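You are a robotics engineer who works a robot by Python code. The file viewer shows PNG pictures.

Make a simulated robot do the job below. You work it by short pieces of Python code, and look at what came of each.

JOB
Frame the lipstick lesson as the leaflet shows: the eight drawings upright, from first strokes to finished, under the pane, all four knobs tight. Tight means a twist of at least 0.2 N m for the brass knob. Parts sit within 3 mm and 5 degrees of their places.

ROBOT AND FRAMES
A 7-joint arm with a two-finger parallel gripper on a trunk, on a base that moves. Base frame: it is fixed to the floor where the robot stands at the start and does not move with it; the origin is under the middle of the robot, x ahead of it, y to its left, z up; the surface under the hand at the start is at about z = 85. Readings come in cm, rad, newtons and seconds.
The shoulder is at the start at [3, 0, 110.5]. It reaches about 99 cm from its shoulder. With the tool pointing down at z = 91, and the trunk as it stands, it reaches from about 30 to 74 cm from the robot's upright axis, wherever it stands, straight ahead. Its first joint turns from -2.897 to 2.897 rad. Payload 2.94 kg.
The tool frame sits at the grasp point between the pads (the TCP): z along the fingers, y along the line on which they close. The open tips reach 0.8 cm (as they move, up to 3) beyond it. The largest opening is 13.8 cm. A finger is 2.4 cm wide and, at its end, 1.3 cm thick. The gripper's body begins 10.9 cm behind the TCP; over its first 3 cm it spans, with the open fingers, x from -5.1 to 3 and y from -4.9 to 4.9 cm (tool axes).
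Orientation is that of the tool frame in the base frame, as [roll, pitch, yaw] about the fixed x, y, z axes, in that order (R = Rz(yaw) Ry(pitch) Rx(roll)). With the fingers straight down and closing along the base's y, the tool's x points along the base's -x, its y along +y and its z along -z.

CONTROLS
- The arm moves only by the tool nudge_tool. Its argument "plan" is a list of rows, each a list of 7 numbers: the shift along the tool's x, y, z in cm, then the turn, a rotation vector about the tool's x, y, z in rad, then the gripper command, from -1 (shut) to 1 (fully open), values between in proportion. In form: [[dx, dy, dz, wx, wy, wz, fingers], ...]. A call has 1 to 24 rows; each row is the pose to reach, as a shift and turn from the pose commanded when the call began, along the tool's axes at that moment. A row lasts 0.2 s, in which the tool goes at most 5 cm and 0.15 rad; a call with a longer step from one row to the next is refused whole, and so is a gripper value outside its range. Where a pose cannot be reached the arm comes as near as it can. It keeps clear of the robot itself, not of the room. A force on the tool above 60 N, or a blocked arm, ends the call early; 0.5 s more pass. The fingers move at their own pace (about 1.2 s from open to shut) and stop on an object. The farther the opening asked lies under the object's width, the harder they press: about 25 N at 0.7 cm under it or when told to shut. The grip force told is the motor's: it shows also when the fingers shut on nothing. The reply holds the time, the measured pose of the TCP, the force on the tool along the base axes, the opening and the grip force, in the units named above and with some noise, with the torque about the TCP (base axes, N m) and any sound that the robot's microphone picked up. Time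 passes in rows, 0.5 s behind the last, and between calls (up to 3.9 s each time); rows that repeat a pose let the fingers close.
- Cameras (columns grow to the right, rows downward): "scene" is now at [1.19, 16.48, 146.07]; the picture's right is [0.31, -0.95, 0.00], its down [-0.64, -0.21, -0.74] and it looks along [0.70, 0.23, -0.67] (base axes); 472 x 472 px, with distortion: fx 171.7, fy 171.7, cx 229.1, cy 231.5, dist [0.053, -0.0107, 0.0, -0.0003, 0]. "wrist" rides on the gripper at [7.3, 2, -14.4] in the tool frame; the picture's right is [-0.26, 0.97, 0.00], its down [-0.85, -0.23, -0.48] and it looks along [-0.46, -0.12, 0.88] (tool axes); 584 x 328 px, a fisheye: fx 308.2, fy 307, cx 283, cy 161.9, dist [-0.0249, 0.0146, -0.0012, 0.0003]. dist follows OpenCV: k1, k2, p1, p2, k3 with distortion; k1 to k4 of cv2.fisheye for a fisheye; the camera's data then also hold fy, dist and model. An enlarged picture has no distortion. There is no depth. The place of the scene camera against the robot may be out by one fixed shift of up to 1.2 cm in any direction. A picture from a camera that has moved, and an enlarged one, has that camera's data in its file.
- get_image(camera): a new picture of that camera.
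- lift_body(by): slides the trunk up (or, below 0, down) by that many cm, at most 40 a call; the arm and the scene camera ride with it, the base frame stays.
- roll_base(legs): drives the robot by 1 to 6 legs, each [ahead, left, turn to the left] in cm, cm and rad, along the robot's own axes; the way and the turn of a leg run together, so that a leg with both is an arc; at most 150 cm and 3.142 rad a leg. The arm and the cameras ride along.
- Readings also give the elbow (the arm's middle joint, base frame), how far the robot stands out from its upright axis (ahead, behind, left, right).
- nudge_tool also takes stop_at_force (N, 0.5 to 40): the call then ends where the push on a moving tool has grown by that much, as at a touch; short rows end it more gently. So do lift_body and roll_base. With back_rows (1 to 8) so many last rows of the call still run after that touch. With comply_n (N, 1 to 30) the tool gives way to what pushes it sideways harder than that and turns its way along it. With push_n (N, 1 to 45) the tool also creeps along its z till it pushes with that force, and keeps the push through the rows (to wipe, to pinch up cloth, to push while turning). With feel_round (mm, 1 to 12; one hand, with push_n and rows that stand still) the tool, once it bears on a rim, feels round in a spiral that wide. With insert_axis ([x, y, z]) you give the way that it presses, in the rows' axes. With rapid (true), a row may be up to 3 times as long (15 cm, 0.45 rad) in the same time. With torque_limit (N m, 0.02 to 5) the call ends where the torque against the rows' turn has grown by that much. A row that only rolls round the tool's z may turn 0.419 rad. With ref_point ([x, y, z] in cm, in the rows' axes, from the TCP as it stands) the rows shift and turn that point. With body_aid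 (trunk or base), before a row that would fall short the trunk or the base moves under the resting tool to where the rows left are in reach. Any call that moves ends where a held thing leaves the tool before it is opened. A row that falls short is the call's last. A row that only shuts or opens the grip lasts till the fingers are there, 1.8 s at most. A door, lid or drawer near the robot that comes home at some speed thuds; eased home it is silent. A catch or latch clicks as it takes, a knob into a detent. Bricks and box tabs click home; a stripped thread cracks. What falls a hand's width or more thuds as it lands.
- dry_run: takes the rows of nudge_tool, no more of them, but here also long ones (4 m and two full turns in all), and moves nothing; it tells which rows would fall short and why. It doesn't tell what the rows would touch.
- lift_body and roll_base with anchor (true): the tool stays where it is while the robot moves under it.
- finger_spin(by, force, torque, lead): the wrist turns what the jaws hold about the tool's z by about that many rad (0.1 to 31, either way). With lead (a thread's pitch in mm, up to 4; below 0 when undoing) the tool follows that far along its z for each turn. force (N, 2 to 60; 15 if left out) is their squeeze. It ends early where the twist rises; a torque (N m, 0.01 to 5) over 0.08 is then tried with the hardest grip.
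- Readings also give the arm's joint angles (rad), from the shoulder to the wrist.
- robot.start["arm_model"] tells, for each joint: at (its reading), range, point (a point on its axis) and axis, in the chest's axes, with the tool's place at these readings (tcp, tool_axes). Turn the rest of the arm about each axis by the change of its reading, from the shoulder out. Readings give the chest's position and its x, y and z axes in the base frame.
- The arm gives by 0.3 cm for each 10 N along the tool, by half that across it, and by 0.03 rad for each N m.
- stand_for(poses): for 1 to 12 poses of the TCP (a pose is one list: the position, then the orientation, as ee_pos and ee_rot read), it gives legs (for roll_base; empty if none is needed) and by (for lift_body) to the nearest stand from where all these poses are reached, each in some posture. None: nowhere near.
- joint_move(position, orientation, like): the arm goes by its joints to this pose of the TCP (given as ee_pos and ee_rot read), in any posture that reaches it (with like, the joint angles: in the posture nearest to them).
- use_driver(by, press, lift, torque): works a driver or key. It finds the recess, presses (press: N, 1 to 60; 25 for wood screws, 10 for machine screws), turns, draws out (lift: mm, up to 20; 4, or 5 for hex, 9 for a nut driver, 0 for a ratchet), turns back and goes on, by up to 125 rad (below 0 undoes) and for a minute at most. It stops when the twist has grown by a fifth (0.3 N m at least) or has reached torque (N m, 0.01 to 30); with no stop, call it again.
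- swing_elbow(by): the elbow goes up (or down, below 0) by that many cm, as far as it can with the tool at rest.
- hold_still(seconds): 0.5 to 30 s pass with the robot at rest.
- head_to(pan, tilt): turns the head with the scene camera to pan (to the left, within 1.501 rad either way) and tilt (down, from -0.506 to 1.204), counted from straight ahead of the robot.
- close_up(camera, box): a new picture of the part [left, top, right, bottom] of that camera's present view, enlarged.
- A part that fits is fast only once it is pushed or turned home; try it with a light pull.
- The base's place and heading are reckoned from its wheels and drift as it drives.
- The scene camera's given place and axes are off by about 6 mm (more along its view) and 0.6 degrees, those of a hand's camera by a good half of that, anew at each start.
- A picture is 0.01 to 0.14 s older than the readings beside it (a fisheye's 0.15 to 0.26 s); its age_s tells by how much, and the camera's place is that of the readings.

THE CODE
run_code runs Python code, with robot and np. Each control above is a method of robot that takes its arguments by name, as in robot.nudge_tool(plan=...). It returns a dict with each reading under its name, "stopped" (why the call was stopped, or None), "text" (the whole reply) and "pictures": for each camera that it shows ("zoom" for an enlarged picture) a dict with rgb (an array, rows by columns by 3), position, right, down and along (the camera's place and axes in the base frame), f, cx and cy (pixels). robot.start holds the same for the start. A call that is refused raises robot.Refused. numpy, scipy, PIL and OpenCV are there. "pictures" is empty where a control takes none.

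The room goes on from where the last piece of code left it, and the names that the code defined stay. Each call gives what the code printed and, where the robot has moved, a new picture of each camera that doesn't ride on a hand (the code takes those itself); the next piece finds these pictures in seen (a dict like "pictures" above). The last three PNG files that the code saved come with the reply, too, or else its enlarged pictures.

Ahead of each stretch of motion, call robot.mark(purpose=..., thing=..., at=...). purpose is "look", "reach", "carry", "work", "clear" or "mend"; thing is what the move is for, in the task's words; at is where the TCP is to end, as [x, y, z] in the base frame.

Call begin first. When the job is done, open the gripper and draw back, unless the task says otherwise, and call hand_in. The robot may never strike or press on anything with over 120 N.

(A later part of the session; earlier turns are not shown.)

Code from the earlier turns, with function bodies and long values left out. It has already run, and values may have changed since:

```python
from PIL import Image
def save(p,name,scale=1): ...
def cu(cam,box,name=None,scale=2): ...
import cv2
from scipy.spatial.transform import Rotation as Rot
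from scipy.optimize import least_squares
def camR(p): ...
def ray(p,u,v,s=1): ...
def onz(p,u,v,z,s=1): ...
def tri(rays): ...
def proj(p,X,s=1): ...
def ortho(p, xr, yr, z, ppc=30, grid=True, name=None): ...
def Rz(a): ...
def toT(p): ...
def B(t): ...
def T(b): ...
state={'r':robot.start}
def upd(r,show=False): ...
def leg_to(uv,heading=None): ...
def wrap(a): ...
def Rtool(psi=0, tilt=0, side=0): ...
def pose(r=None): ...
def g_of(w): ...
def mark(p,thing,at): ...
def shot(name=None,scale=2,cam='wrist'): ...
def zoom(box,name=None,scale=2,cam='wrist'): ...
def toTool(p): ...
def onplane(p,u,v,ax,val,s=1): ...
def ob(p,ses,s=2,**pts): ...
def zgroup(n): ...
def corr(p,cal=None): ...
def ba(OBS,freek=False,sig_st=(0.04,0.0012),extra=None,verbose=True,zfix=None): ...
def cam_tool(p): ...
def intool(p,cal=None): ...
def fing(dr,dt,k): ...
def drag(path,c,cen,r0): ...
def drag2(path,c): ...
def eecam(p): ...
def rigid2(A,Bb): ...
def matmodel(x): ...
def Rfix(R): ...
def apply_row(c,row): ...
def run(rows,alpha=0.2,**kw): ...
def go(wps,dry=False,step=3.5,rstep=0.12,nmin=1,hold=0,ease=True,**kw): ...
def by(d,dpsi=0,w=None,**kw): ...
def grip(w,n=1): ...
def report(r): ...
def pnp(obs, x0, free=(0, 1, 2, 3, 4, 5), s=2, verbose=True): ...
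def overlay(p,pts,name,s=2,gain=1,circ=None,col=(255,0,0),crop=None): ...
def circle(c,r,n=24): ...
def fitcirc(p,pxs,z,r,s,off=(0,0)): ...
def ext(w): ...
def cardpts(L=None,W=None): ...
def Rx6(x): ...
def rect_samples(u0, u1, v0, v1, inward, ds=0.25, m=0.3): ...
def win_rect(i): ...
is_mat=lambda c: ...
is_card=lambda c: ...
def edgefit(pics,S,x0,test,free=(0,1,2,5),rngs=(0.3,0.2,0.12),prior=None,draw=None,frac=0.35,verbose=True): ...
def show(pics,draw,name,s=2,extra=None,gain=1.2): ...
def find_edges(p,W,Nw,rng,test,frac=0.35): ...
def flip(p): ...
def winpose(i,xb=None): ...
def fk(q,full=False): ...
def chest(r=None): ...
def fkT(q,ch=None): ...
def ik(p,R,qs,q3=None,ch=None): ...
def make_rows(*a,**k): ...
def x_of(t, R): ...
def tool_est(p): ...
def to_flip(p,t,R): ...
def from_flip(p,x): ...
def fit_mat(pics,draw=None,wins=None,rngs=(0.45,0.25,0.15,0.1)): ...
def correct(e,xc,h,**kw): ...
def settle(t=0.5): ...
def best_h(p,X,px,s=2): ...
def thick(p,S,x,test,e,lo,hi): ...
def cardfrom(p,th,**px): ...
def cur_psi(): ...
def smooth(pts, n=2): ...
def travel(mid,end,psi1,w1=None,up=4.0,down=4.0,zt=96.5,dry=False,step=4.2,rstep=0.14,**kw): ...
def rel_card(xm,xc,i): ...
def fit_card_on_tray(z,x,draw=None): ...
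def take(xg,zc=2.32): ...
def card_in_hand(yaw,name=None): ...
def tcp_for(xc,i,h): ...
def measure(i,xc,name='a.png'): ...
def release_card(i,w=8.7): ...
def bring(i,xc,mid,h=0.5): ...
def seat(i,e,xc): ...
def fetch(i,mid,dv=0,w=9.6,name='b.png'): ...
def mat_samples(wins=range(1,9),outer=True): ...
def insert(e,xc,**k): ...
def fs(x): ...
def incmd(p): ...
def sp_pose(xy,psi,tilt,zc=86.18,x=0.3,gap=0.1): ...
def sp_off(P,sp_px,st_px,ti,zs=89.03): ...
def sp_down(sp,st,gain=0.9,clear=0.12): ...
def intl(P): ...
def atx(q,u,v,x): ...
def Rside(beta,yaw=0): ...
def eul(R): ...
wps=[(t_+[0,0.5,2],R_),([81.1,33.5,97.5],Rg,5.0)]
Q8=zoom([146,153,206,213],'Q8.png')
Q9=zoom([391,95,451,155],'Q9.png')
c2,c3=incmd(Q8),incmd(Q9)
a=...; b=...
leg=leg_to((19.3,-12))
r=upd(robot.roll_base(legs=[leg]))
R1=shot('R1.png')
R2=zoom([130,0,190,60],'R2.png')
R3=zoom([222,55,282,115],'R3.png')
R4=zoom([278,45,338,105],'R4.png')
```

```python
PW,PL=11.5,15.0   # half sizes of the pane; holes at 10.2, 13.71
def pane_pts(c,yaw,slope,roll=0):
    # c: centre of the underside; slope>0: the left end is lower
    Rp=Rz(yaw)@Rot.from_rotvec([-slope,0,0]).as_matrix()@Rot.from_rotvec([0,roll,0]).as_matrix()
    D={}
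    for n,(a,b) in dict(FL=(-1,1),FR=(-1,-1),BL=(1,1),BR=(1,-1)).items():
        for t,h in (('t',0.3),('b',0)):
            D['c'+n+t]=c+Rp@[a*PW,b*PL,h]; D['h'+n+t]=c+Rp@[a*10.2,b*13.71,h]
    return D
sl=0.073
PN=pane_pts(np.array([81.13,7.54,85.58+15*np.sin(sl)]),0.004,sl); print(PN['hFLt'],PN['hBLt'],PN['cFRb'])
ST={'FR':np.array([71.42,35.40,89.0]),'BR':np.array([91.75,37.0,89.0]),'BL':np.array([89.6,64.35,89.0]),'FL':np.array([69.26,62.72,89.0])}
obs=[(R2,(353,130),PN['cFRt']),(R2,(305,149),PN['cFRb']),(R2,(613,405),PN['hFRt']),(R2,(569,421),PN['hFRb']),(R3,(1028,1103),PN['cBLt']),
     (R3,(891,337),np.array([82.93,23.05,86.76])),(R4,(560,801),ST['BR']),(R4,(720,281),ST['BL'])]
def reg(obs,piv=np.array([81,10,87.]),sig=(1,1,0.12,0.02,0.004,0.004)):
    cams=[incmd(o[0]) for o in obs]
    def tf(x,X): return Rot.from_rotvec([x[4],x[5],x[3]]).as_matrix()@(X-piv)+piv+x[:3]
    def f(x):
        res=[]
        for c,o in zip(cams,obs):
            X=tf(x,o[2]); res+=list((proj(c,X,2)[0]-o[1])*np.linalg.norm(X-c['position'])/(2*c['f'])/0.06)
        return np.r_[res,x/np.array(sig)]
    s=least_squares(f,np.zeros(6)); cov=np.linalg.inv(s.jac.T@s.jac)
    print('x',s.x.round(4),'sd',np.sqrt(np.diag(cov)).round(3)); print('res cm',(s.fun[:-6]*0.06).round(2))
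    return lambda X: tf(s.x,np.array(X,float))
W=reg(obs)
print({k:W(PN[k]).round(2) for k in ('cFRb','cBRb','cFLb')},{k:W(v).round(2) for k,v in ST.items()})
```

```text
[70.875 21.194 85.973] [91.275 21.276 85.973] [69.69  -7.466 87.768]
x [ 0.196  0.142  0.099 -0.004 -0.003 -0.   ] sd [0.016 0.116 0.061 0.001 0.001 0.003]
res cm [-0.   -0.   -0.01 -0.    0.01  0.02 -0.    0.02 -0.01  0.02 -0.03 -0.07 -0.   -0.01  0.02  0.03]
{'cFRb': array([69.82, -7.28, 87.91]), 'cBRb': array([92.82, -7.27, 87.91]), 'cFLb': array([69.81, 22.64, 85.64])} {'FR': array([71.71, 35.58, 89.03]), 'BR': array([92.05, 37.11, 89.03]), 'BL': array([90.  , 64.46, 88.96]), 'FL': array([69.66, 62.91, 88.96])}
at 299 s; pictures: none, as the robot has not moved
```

```python
q=intl(R1)
for off in (0,1,2,3):
    pts={'FR':[10.2-off,0.15,1.0],'cFR':[11.5-off,0.15,-0.3],'FL':[10.2-off,0.15,28.4],'BL':[-10.2-off,0.15,28.4],'BR':[-10.2-off,0.15,1.0],'sFL':[10.2-off,-1.3,28.4],'sBL':[-10.2-off,-1.3,28.4],'sFR':[10.2-off,-4,1.0]}
    print(off,{k:proj(q,v)[0].round().tolist() for k,v in pts.items()})
print(state['r']['text'])
```

```text
0 {'FR': [234.0, -31.0], 'cFR': [222.0, -58.0], 'FL': [265.0, -6.0], 'BL': [302.0, 126.0], 'BR': [321.0, 262.0], 'sFL': [255.0, -3.0], 'sBL': [293.0, 128.0], 'sFR': [160.0, -3.0]}
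1 {'FR': [239.0, -14.0], 'cFR': [227.0, -40.0], 'FL': [267.0, 1.0], 'BL': [304.0, 132.0], 'BR': [323.0, 270.0], 'sFL': [257.0, 4.0], 'sBL': [295.0, 134.0], 'sFR': [165.0, 13.0]}
2 {'FR': [244.0, 4.0], 'cFR': [233.0, -21.0], 'FL': [269.0, 7.0], 'BL': [305.0, 138.0], 'BR': [325.0, 278.0], 'sFL': [259.0, 10.0], 'sBL': [296.0, 140.0], 'sFR': [171.0, 30.0]}
3 {'FR': [250.0, 22.0], 'cFR': [239.0, -2.0], 'FL': [271.0, 14.0], 'BL': [307.0, 143.0], 'BR': [327.0, 285.0], 'sFL': [261.0, 17.0], 'sBL': [298.0, 145.0], 'sFR': [177.0, 47.0]}
time_s: 299.1
ee_pos: [81.39, 12.21, 97.5]
ee_rot: [1.785, -0.002, -2.83]
ft_force: [1.0, 1.0, -1.0]
mean force: [0.18, 0.12, 0.11]
ft_torque: [0.01, -0.02, 0.02]
opening: 4.93
gripper_force: 0.0
joint angles: [0.63, 1.216, 0.407, 1.018, 0.813, 1.627, -0.614]
elbow: [58.72, -14.23, 120.26]
trunk travel left (down, up): [-32.5, 12.8]
robot x, y, heading: [22.2, -6.23, 0.308]
stands out: [66.9, 28.3, 28.3, 32.0]
chest position: [22.36, -5.83, 110.46]
chest axes: [[0.9516, 0.3075, 0.0], [-0.3075, 0.9516, 0.0], [0.0, 0.0, 1.0]]
head pan, tilt: [-0.199, 0.899]
at 299 s; pictures: none, as the robot has not moved
```

```python
Rg=Rside(0.21,0.0)
pre=np.array([79.3,-10.85,90.35])
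mark('reach','pane',[79.3,-6.5,90.25])
r=go([(pre+[0.3,-1.0,2.0],Rg,5.0),(pre,Rg,5.0)],step=2.0)
settle()
R5=shot('R5.png'); R6=zoom([170,70,290,190],'R6.png'); R7=zoom([170,0,260,60],'R7.png')
```

```text
t 300.5 T [ 79.29 -10.89  90.29] psi -0.0061 z [ 0.001  0.978 -0.209] F [-0.9 -0.  -0.6] M [-0.   -0.01  0.02] open 4.93 gf 0.2 ch 110.46 q [0.62, 1.29, 0.4, 1.12, 0.8, 1.52, -0.75]
at 301 s; pictures: scene, R5.png, R6.png, R7.png
```

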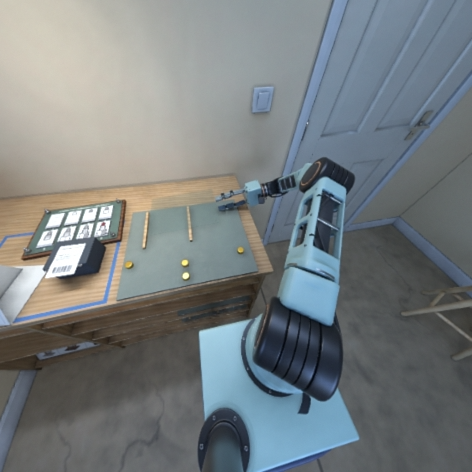

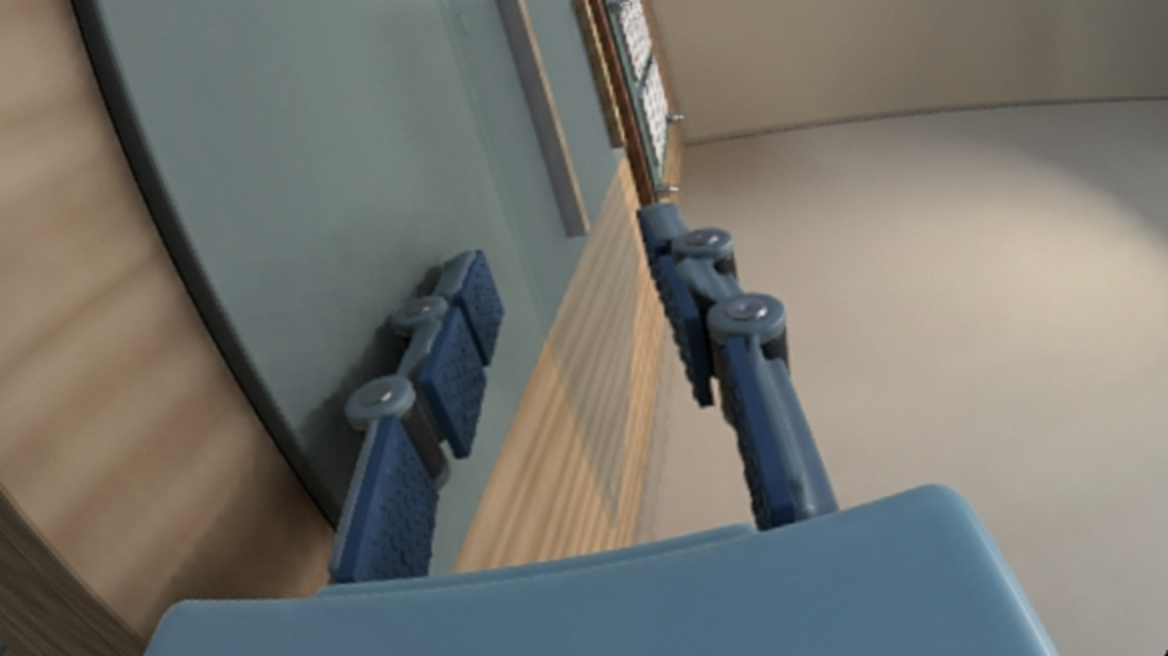

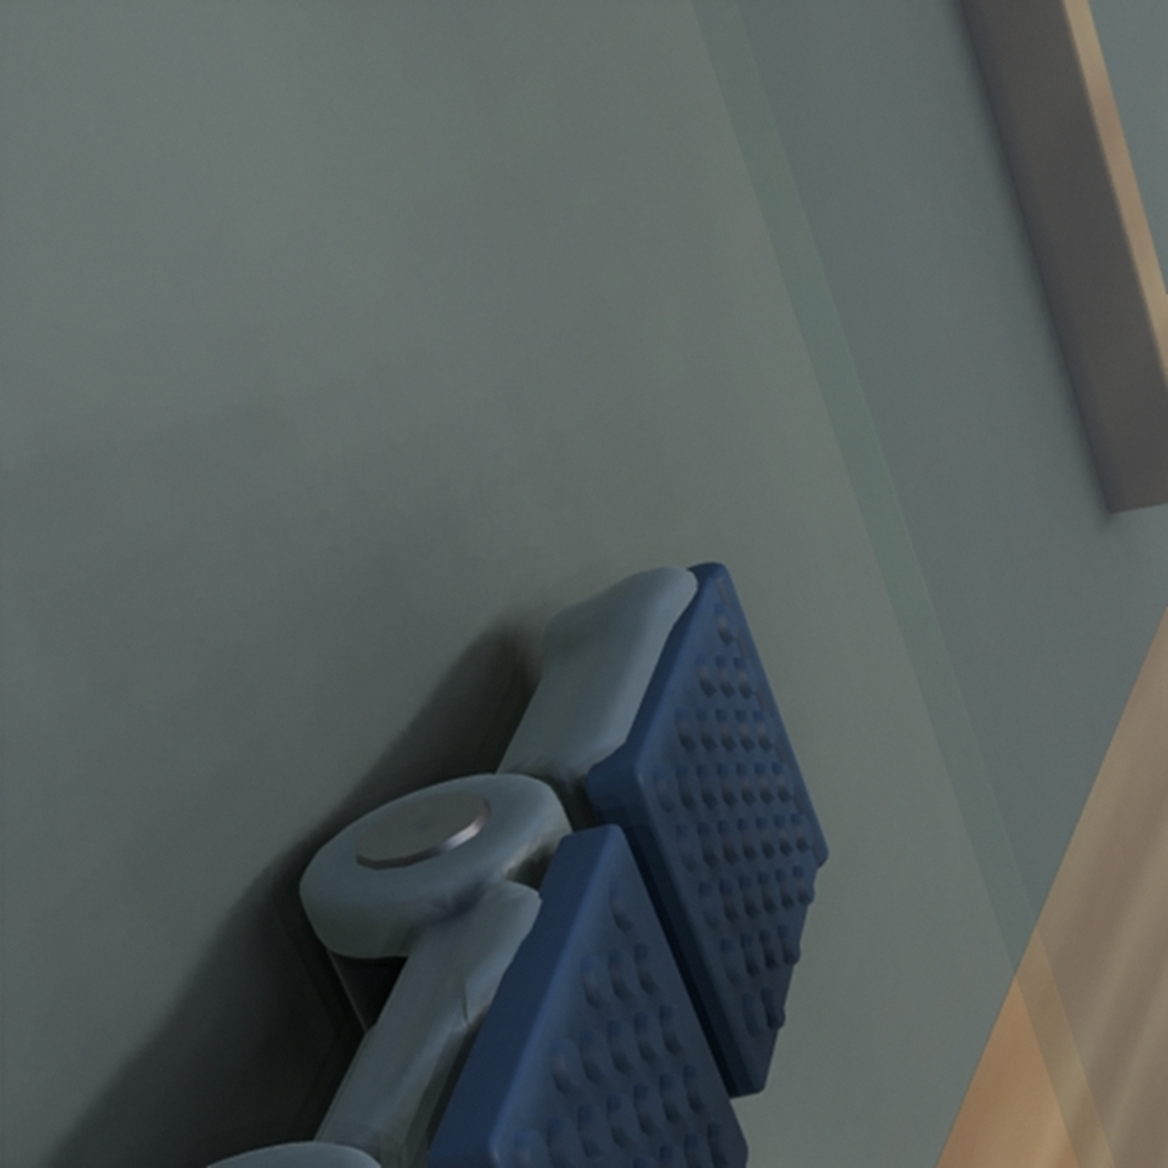

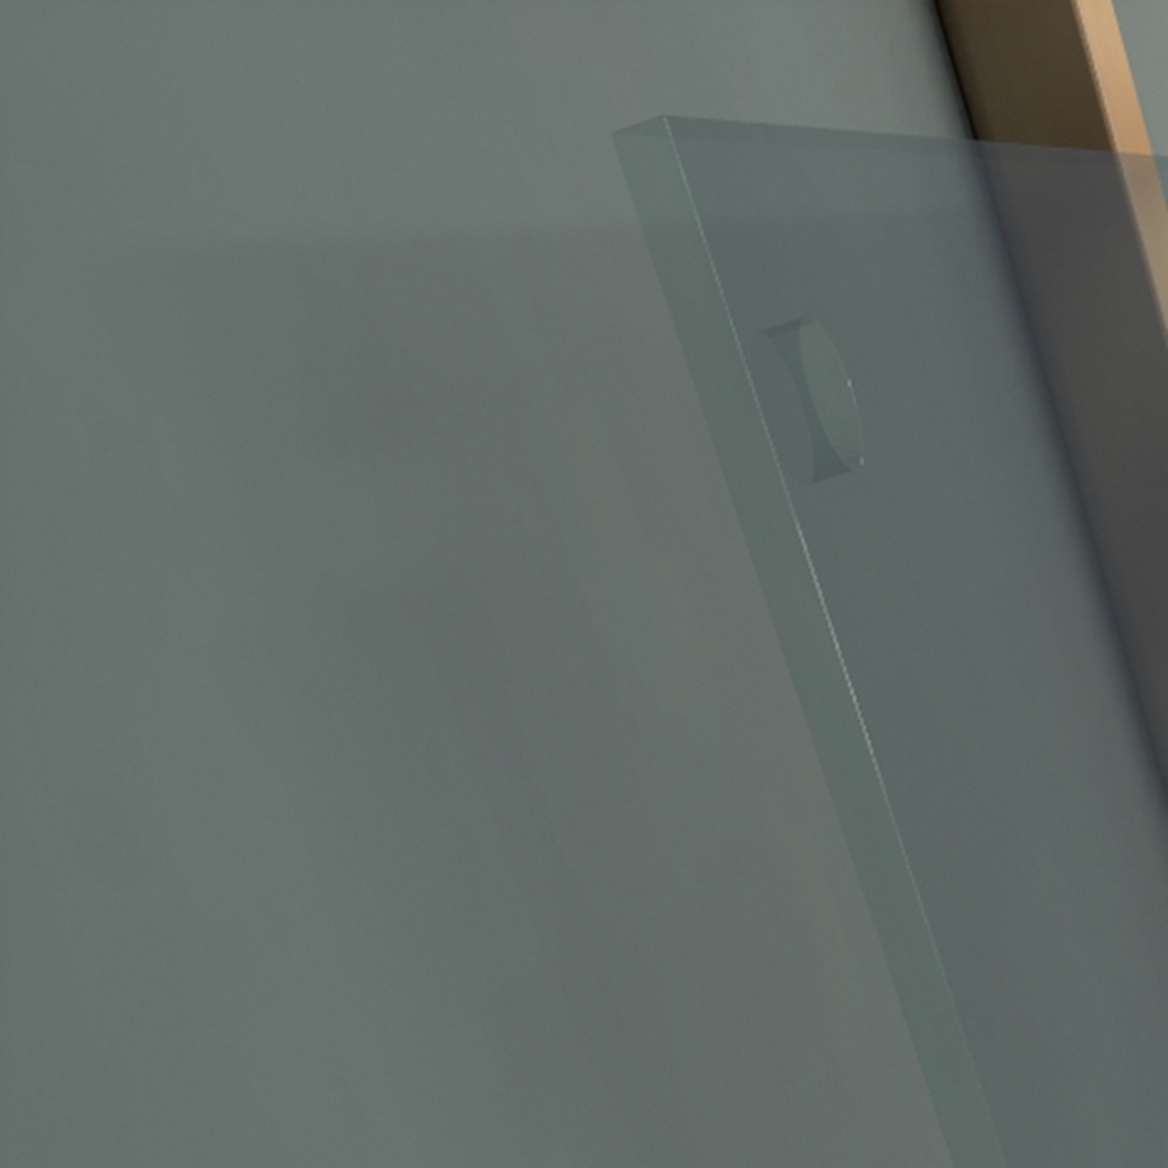

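```python
R8=zoom([280,225,340,285],'R8.png'); R9=zoom([290,50,350,110],'R9.png')
```

```text
at 301 s; pictures: R8.png, R9.png
```

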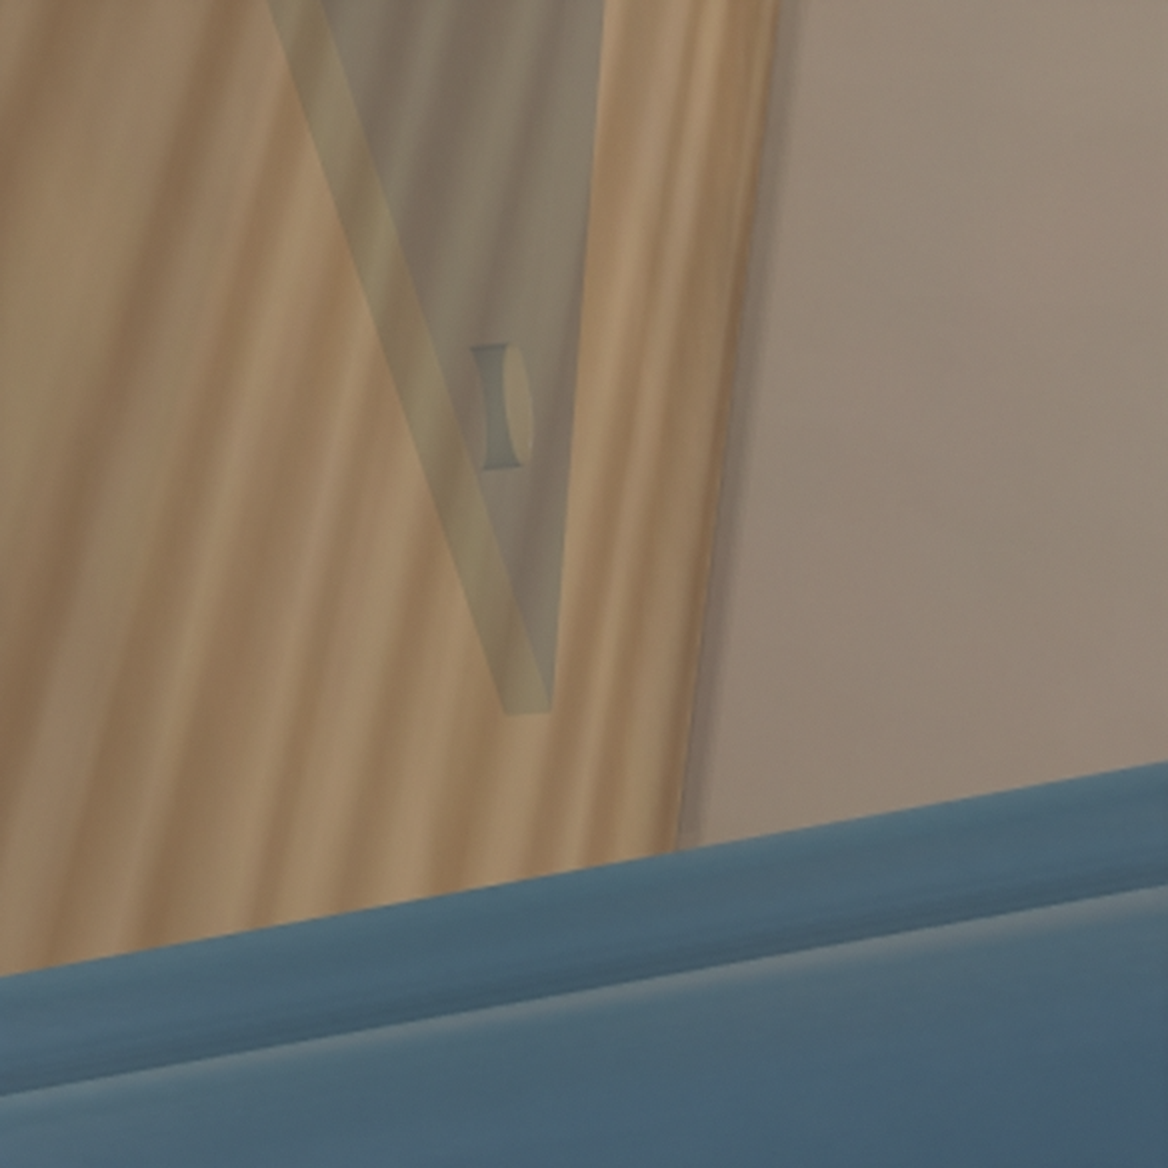

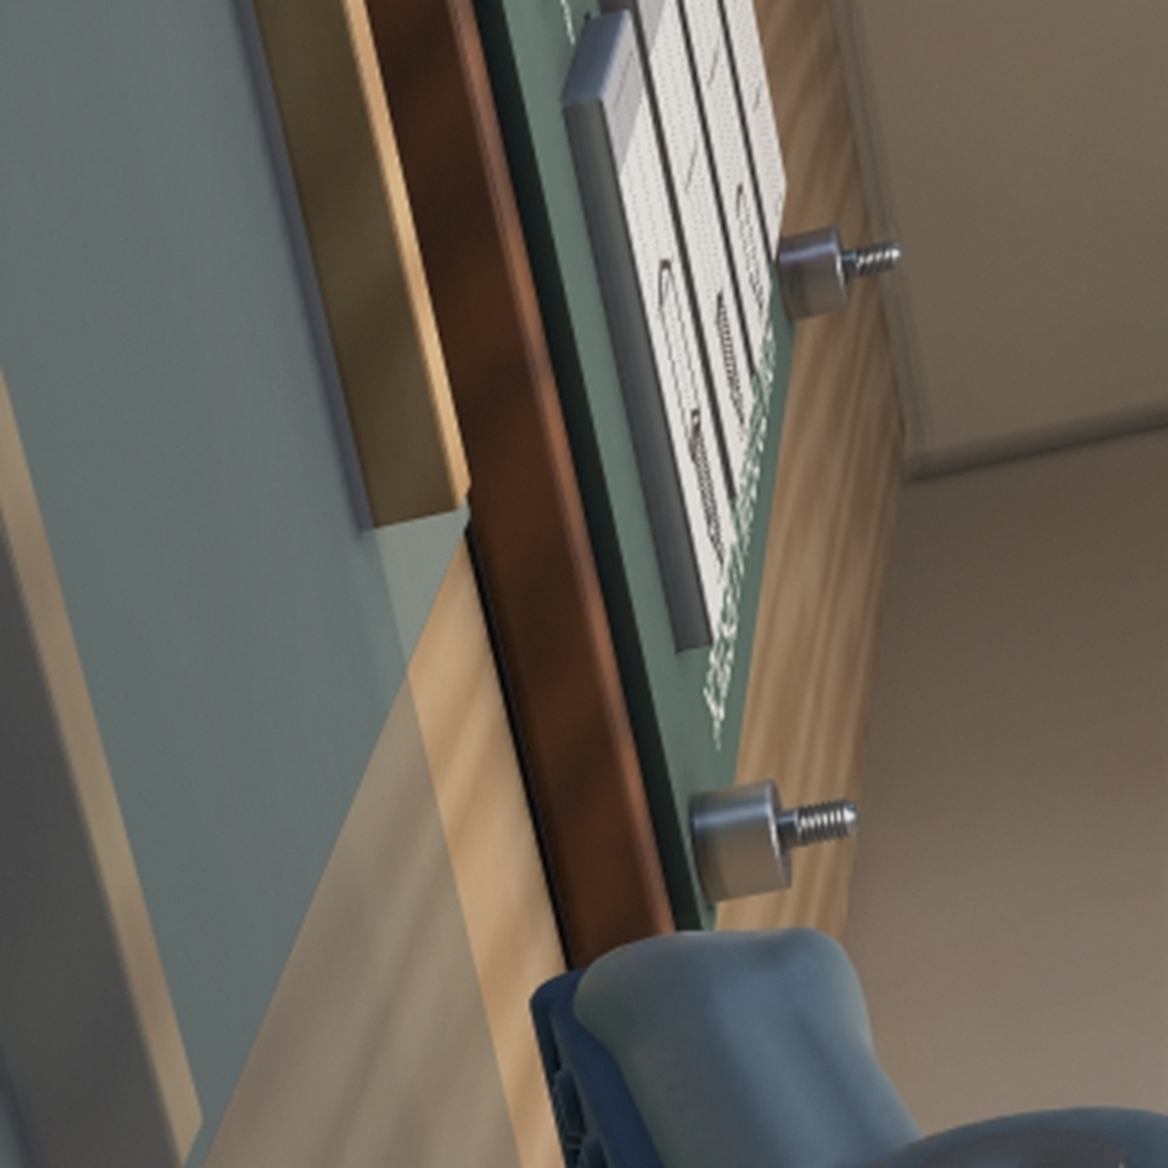

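```python
obs=[(R7,(665,116),PN['cFRt']),(R7,(612,132),PN['cFRb']),(R7,(830,392),PN['hFRt']),(R8,(552,712),PN['cBRt']),(R8,(506,716),PN['cBRb']),(R8,(518,405),PN['hBRt']),
     (R9,(457,510),np.array([82.93,23.05,86.76])),(R9,(855,816),ST['BR']),(R9,(900,253),ST['BL'])]
W=reg(obs)
print({k:W(PN[k]).round(2) for k in ('cFRb','cBRb','cFLb')},{k:W(v).round(2) for k,v in ST.items()}, W([79,-8,85.58]))
t_,R_=state['cmd']; print(t_)
for nm,q_ in dict(tip_pad=[0,-2.47,3.15],tip_bot=[0,-3.77,3.0]).items(): print(nm,(t_+R_@q_).round(2))
print('disc',(t_+R_@[0,-3.82,-0.8])[2]-0.77)
```

```text
x [ 0.196  0.185  0.106 -0.002 -0.    -0.   ] sd [0.02  0.044 0.022 0.001 0.001 0.002]
res cm [-0.   -0.   -0.01  0.02  0.01  0.02 -0.    0.01 -0.01  0.   -0.    0.   -0.01 -0.08  0.01 -0.01 -0.01  0.04]
{'cFRb': array([69.85, -7.26, 87.88]), 'cBRb': array([92.85, -7.21, 87.88]), 'cFLb': array([69.79, 22.66, 85.68])} {'FR': array([71.67, 35.61, 89.09]), 'BR': array([92.  , 37.16, 89.1 ]), 'BL': array([89.91, 64.52, 89.09]), 'FL': array([69.57, 62.93, 89.08])} [79.159 -7.811 85.692]
[ 79.298 -10.859  90.338]
tip_pad [79.3  -8.29 87.27]
tip_bot [79.3  -8.71 86.03]
disc 85.99875403168738
at 301 s; pictures: none, as the robot has not moved
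```

```python
r=go([([79.33,-9.5,90.26],Rg),([79.33,-6.45,90.25],Rg)],step=0.5,ease=False,stop_at_force=7)
settle()
T1=zoom([200,90,320,210],'T1.png')
```

```text
t 303.4 T [79.29 -6.46 90.25] psi -0.0060 z [ 0.001  0.978 -0.211] F [ 1.1  0.1 -0.3] M [-0.03 -0.01 -0.04] open 4.93 gf 0.0 ch 110.46 q [0.59, 1.26, 0.43, 1.21, 0.83, 1.43, -0.77]
at 304 s; pictures: scene, T1.png
```

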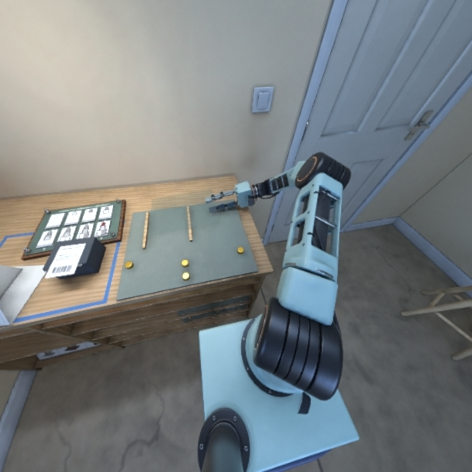

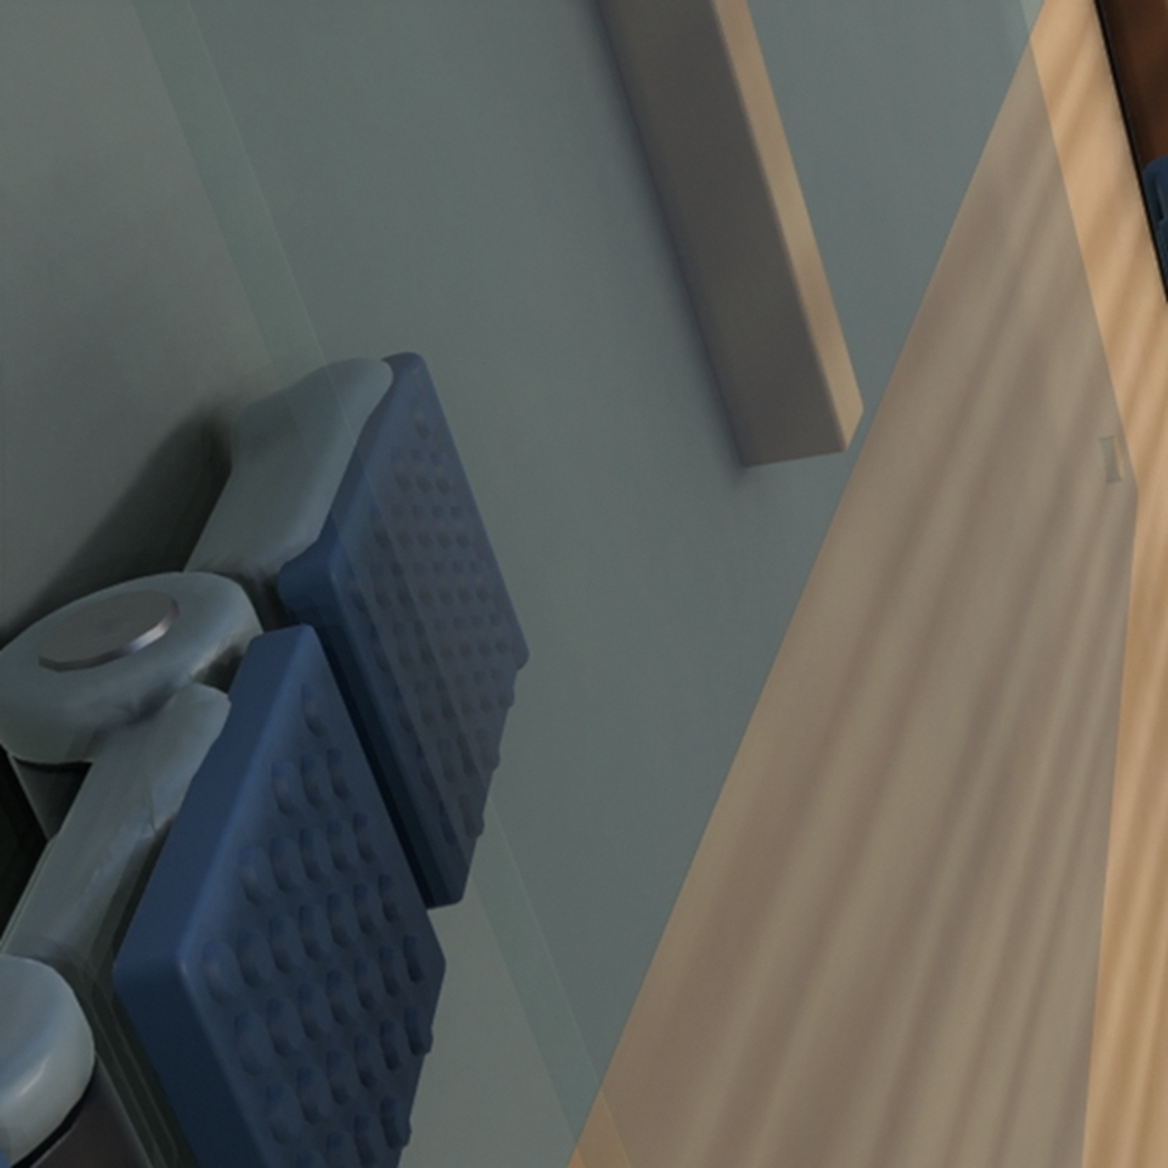

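```python
t_,R_=state['cmd']
R15=Rside(0.15,0.0)
r=go([(t_,R15,0.9)],nmin=6,ease=False)
r=grip(0)
r=settle(); report(r)
T2=zoom([220,90,340,210],'T2.png'); T2f=shot('T2f.png')
```

```text
t 305.3 T [79.29 -6.41 90.2 ] psi 0.0159 z [ 0.004  0.988 -0.154] F [ 0.8  0.4 -0.6] M [-0.03 -0.01  0.02] open 0.87 gf 0.7 ch 110.46 q [0.6, 1.3, 0.44, 1.19, 0.84, 1.46, -0.78] 
t 306.1 T [79.41 -6.37 90.34] psi 0.0095 z [ 0.004  0.988 -0.154] F [-0.7 -0.3 -0.2] M [-0.03  0.03 -0.04] open 0.28 gf 22.2 ch 110.46 q [0.6, 1.3, 0.44, 1.19, 0.84, 1.46, -0.78] 
   > mean force: [-0.22, 0.74, -0.61]
t 306.6 T [79.41 -6.37 90.33] psi 0.0095 z [ 0.004  0.988 -0.154] F [-0.1  0.3  0.3] M [-0.05  0.05 -0.02] open 0.28 gf 22.6 ch 110.46 q [0.6, 1.3, 0.44, 1.19, 0.84, 1.46, -0.78] 
   > mean force: [-0.06, 0.71, -0.14]
at 307 s; pictures: scene, T2.png, T2f.png
```

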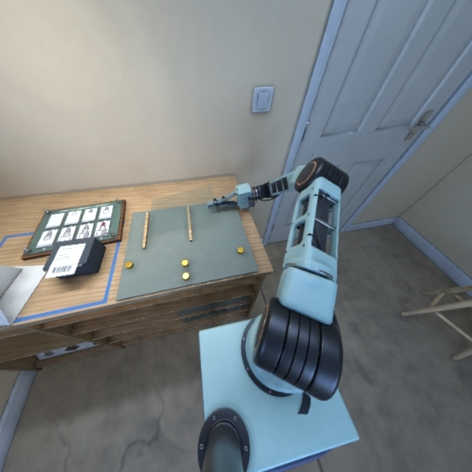

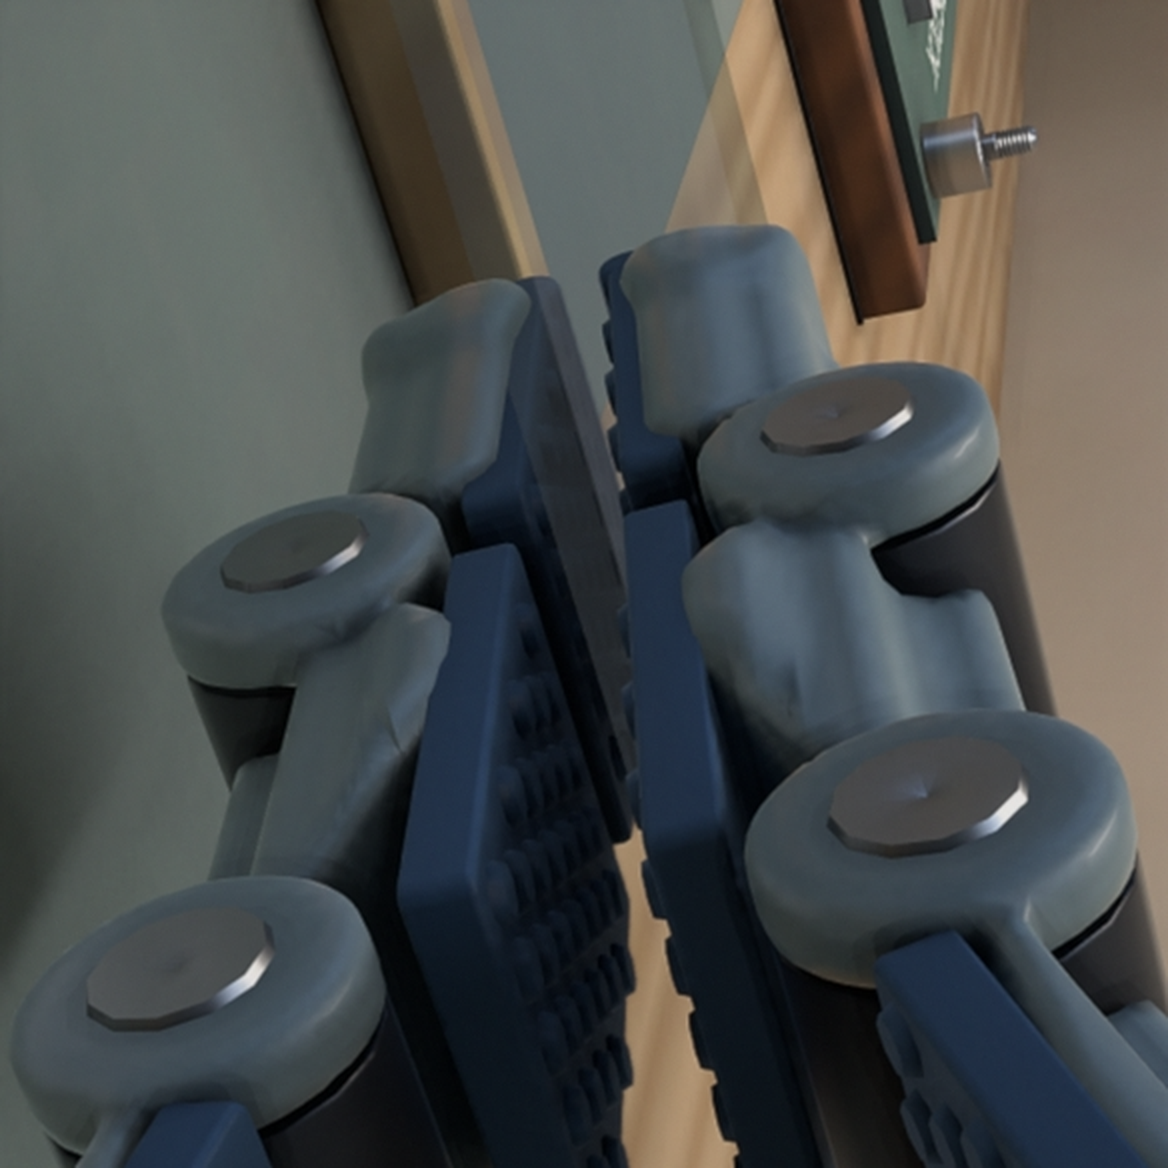

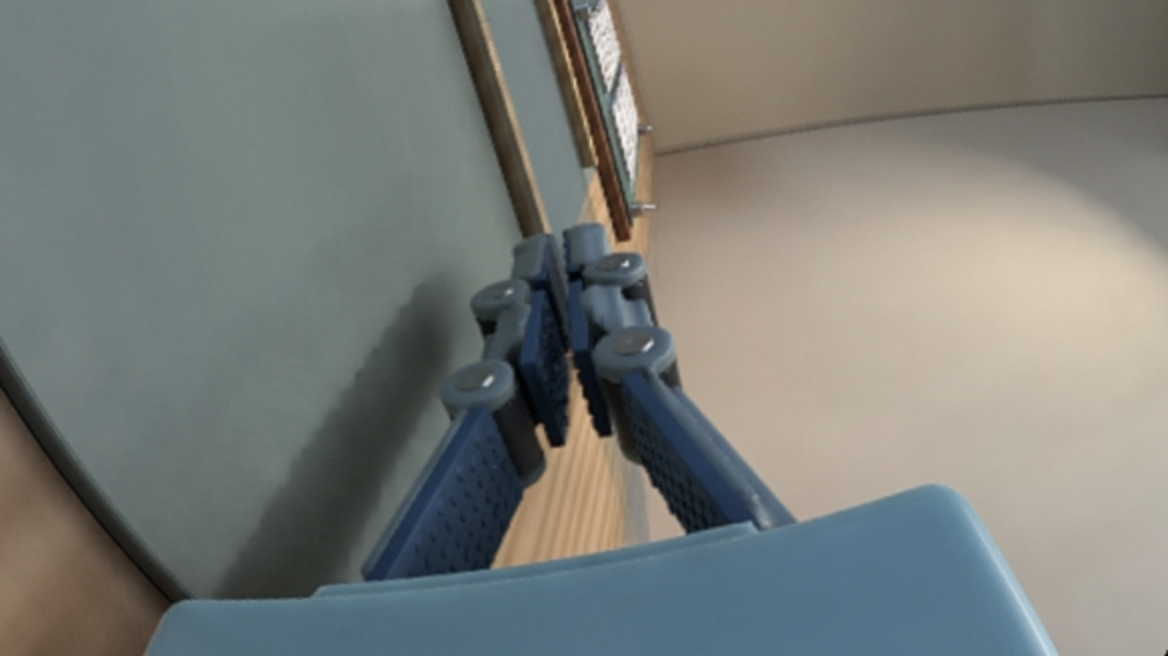

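```python
t_,R_=state['cmd']
R12=Rside(0.12,0.0)
mark('carry','pane',[79.6,35.5,92.5])
r=go([(t_+[0,-0.1,1.5],R_),(t_+[0.2,0.2,4.5],R12)],step=0.9)
r=settle(1.0); report(r)
T3=zoom([220,0,300,60],'T3.png'); T3f=shot('T3f.png'); T4=zoom([295,245,355,305],'T4.png')
```

```text
t 308.3 T [79.61 -6.29 94.84] psi 0.0157 z [ 0.001  0.992 -0.123] F [-0.3 -0.4 -2.6] M [-0.33  0.03 -0.05] open 0.28 gf 22.2 ch 110.46 q [0.61, 1.23, 0.47, 1.23, 0.86, 1.48, -0.74] 
t 309.3 T [79.6  -6.28 94.81] psi 0.0157 z [ 0.001  0.992 -0.123] F [-1.1  0.6 -2.8] M [-0.32  0.04 -0.02] open 0.28 gf 22.4 ch 110.46 q [0.61, 1.23, 0.47, 1.23, 0.86, 1.48, -0.74] 
   > mean force: [0.24, 0.0, -2.35]
at 309 s; pictures: scene, T3.png, T3f.png, T4.png
```

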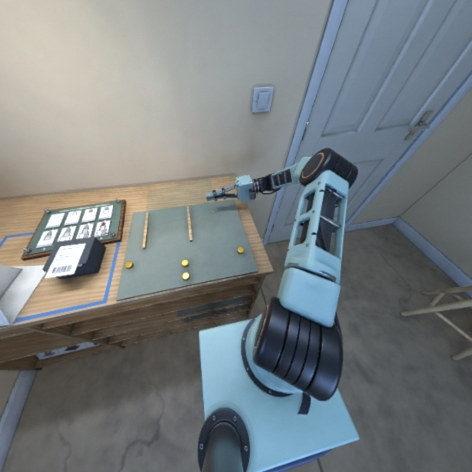

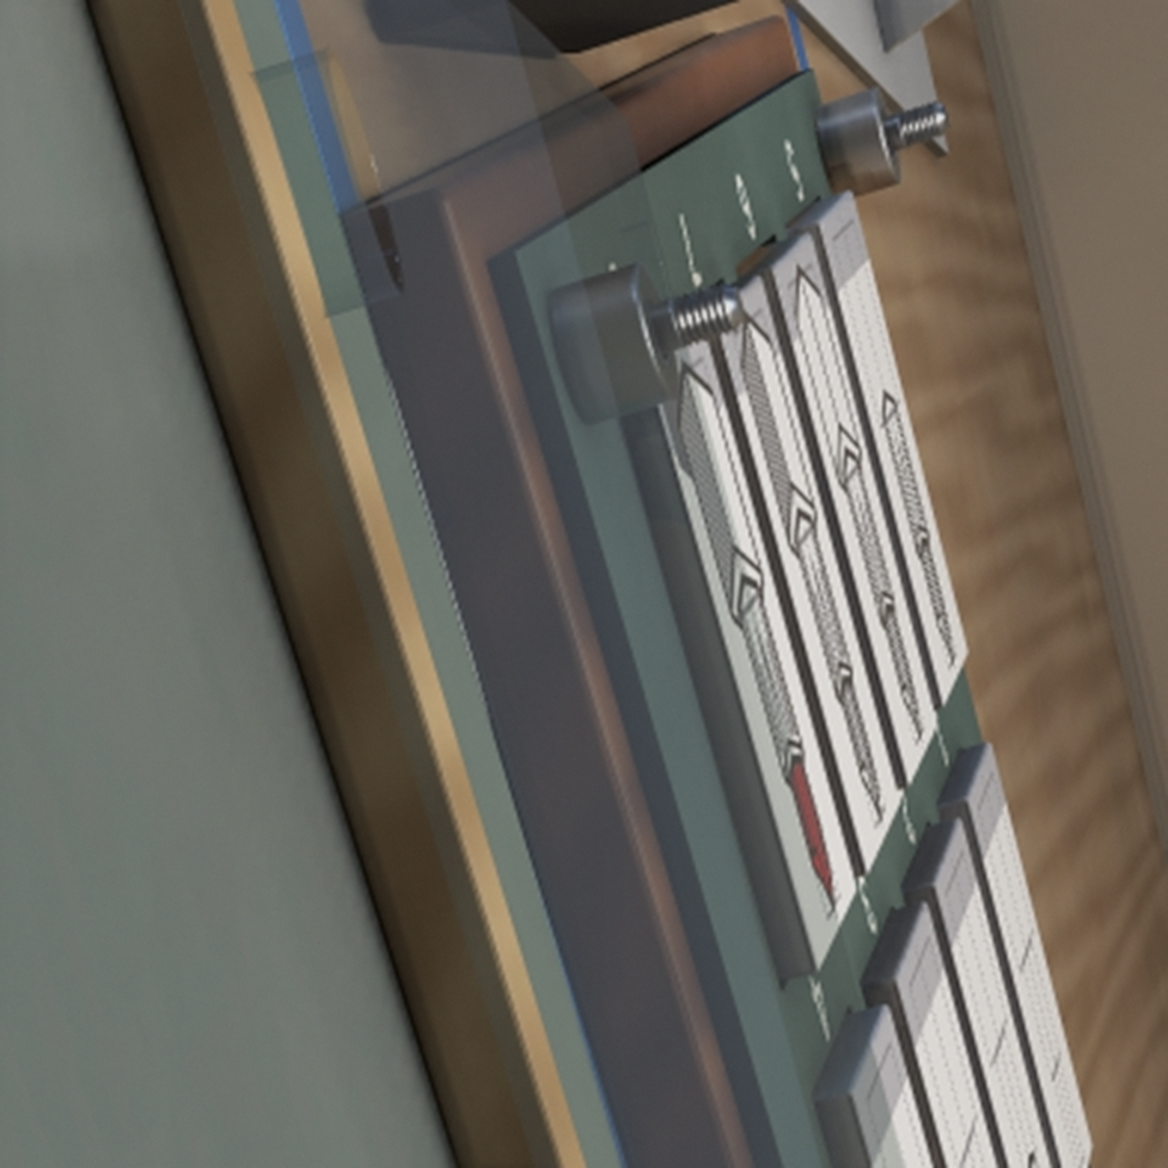

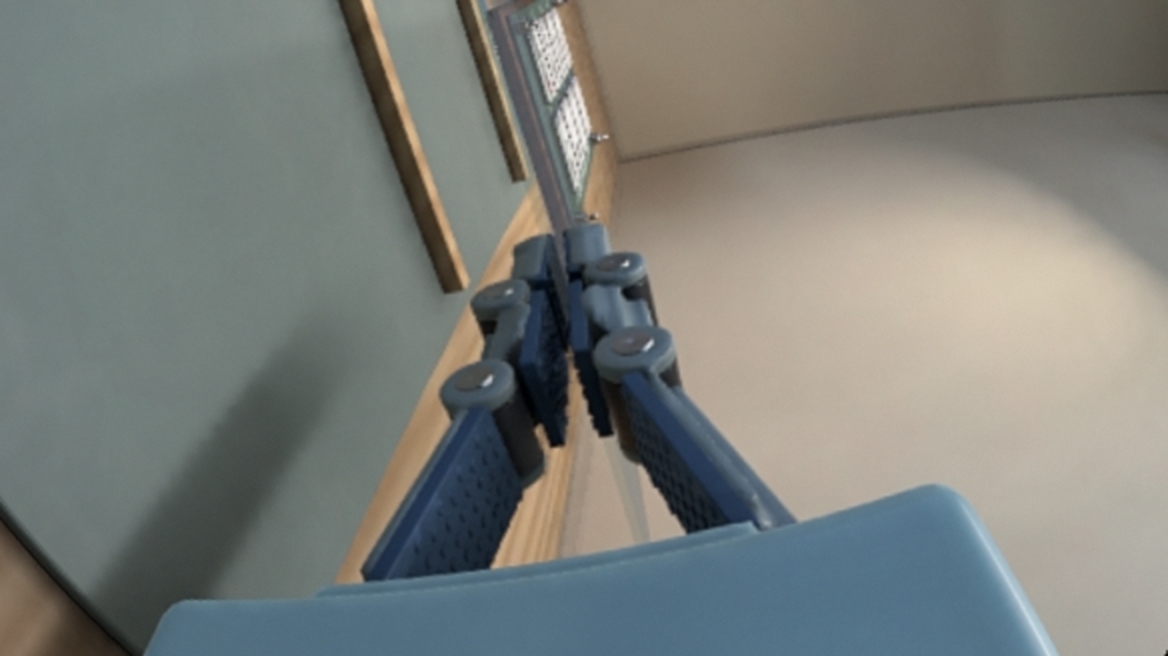

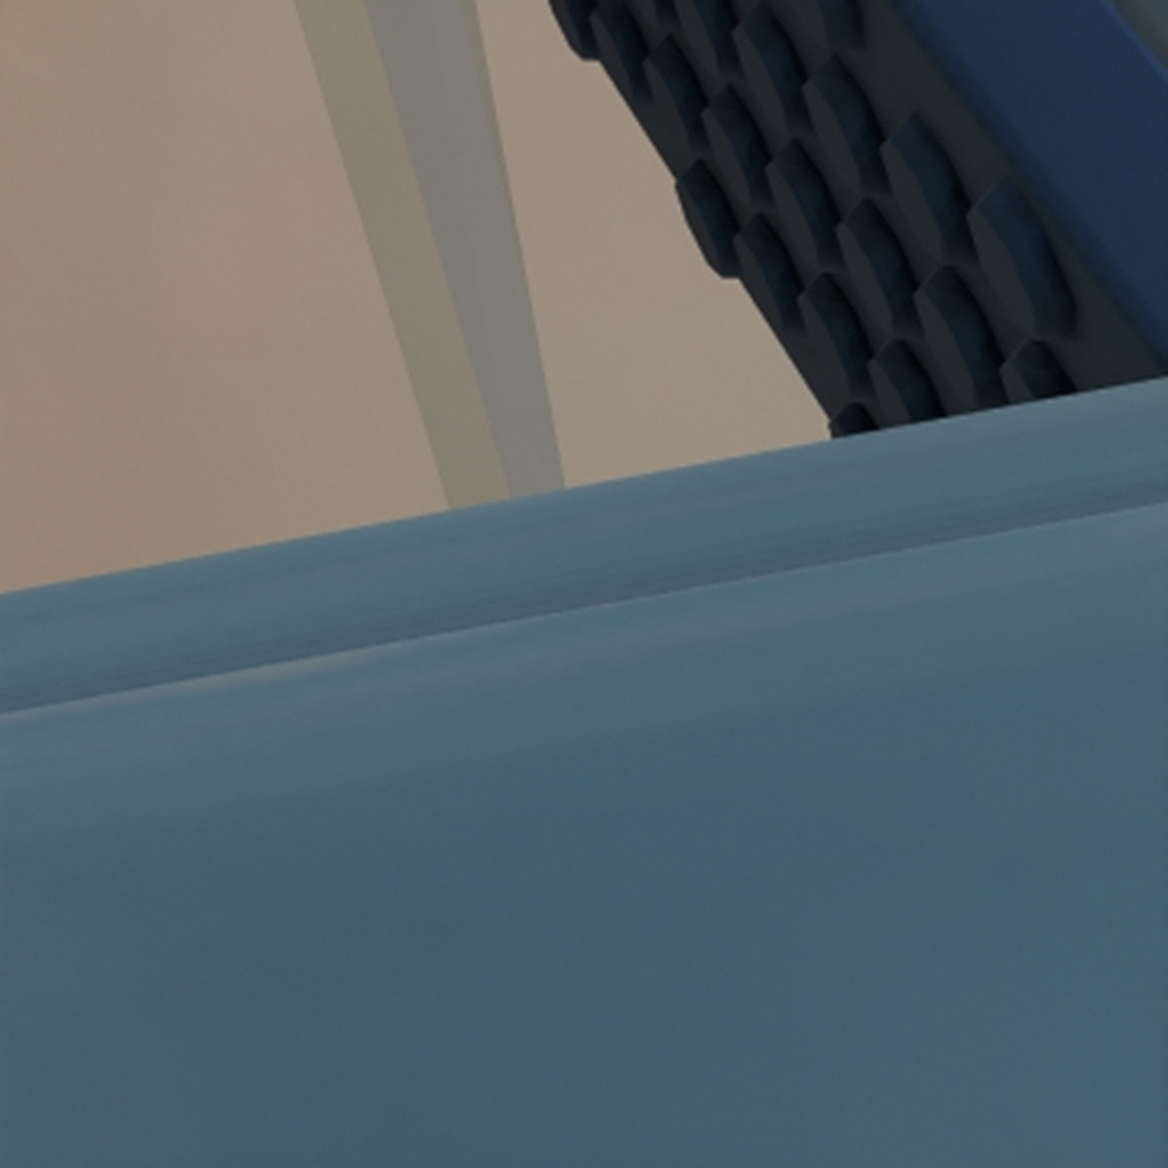

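```python
A_=np.array([[-1.,0,0],[0,0,1],[0,1,0]]).T   # pane axes a,b,n in the tool frame
def pane_tool(x):
    # x: shift of the gripped point in tool x,y,z and turn about tool x,y,z
    D=pane_pts(np.array([2.02,14.7,-0.15]),0,0); Rm=Rot.from_rotvec(x[3:6]).as_matrix(); piv=np.array([0,0,1.5])
    return {k:Rm@(A_@v-piv)+piv+x[:3] for k,v in D.items()}
def enh(P,name,crop=None,s=2,lo=None,hi=None,marks=None):
    im=np.array(Image.fromarray(P['rgb']).resize((P['rgb'].shape[1]*s,P['rgb'].shape[0]*s),Image.BICUBIC)).astype(float)
    x0,y0,x1,y1=crop or (0,0,im.shape[1],im.shape[0]); sub=im[y0:y1,x0:x1]
    a,b=(np.percentile(sub,1) if lo is None else lo),(np.percentile(sub,97) if hi is None else hi)
    sub=np.clip((sub-a)/(b-a)*255,0,255).astype(np.uint8).copy()
    if marks is not None:
        for u,v in marks: cv2.circle(sub,(int((u-x0)*16),int((v-y0)*16)),24,(255,0,0),-1,cv2.LINE_AA,4)
    Image.fromarray(sub).save(name)
PT=pane_tool(np.zeros(6)); q=intl(T3)
print({k:proj(q,v,2)[0].round().tolist() for k,v in PT.items() if 'F' in k})
enh(T3,'e.png',crop=(800,0,1900,1100),s=4)
```

```text
{'cFLt': [694.0, 108.0], 'hFLt': [726.0, 255.0], 'cFLb': [664.0, 117.0], 'hFLb': [696.0, 265.0], 'cFRt': [178.0, -294.0], 'hFRt': [369.0, 189.0], 'cFRb': [85.0, -263.0], 'hFRb': [288.0, 215.0]}
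at 309 s; pictures: e.png
```

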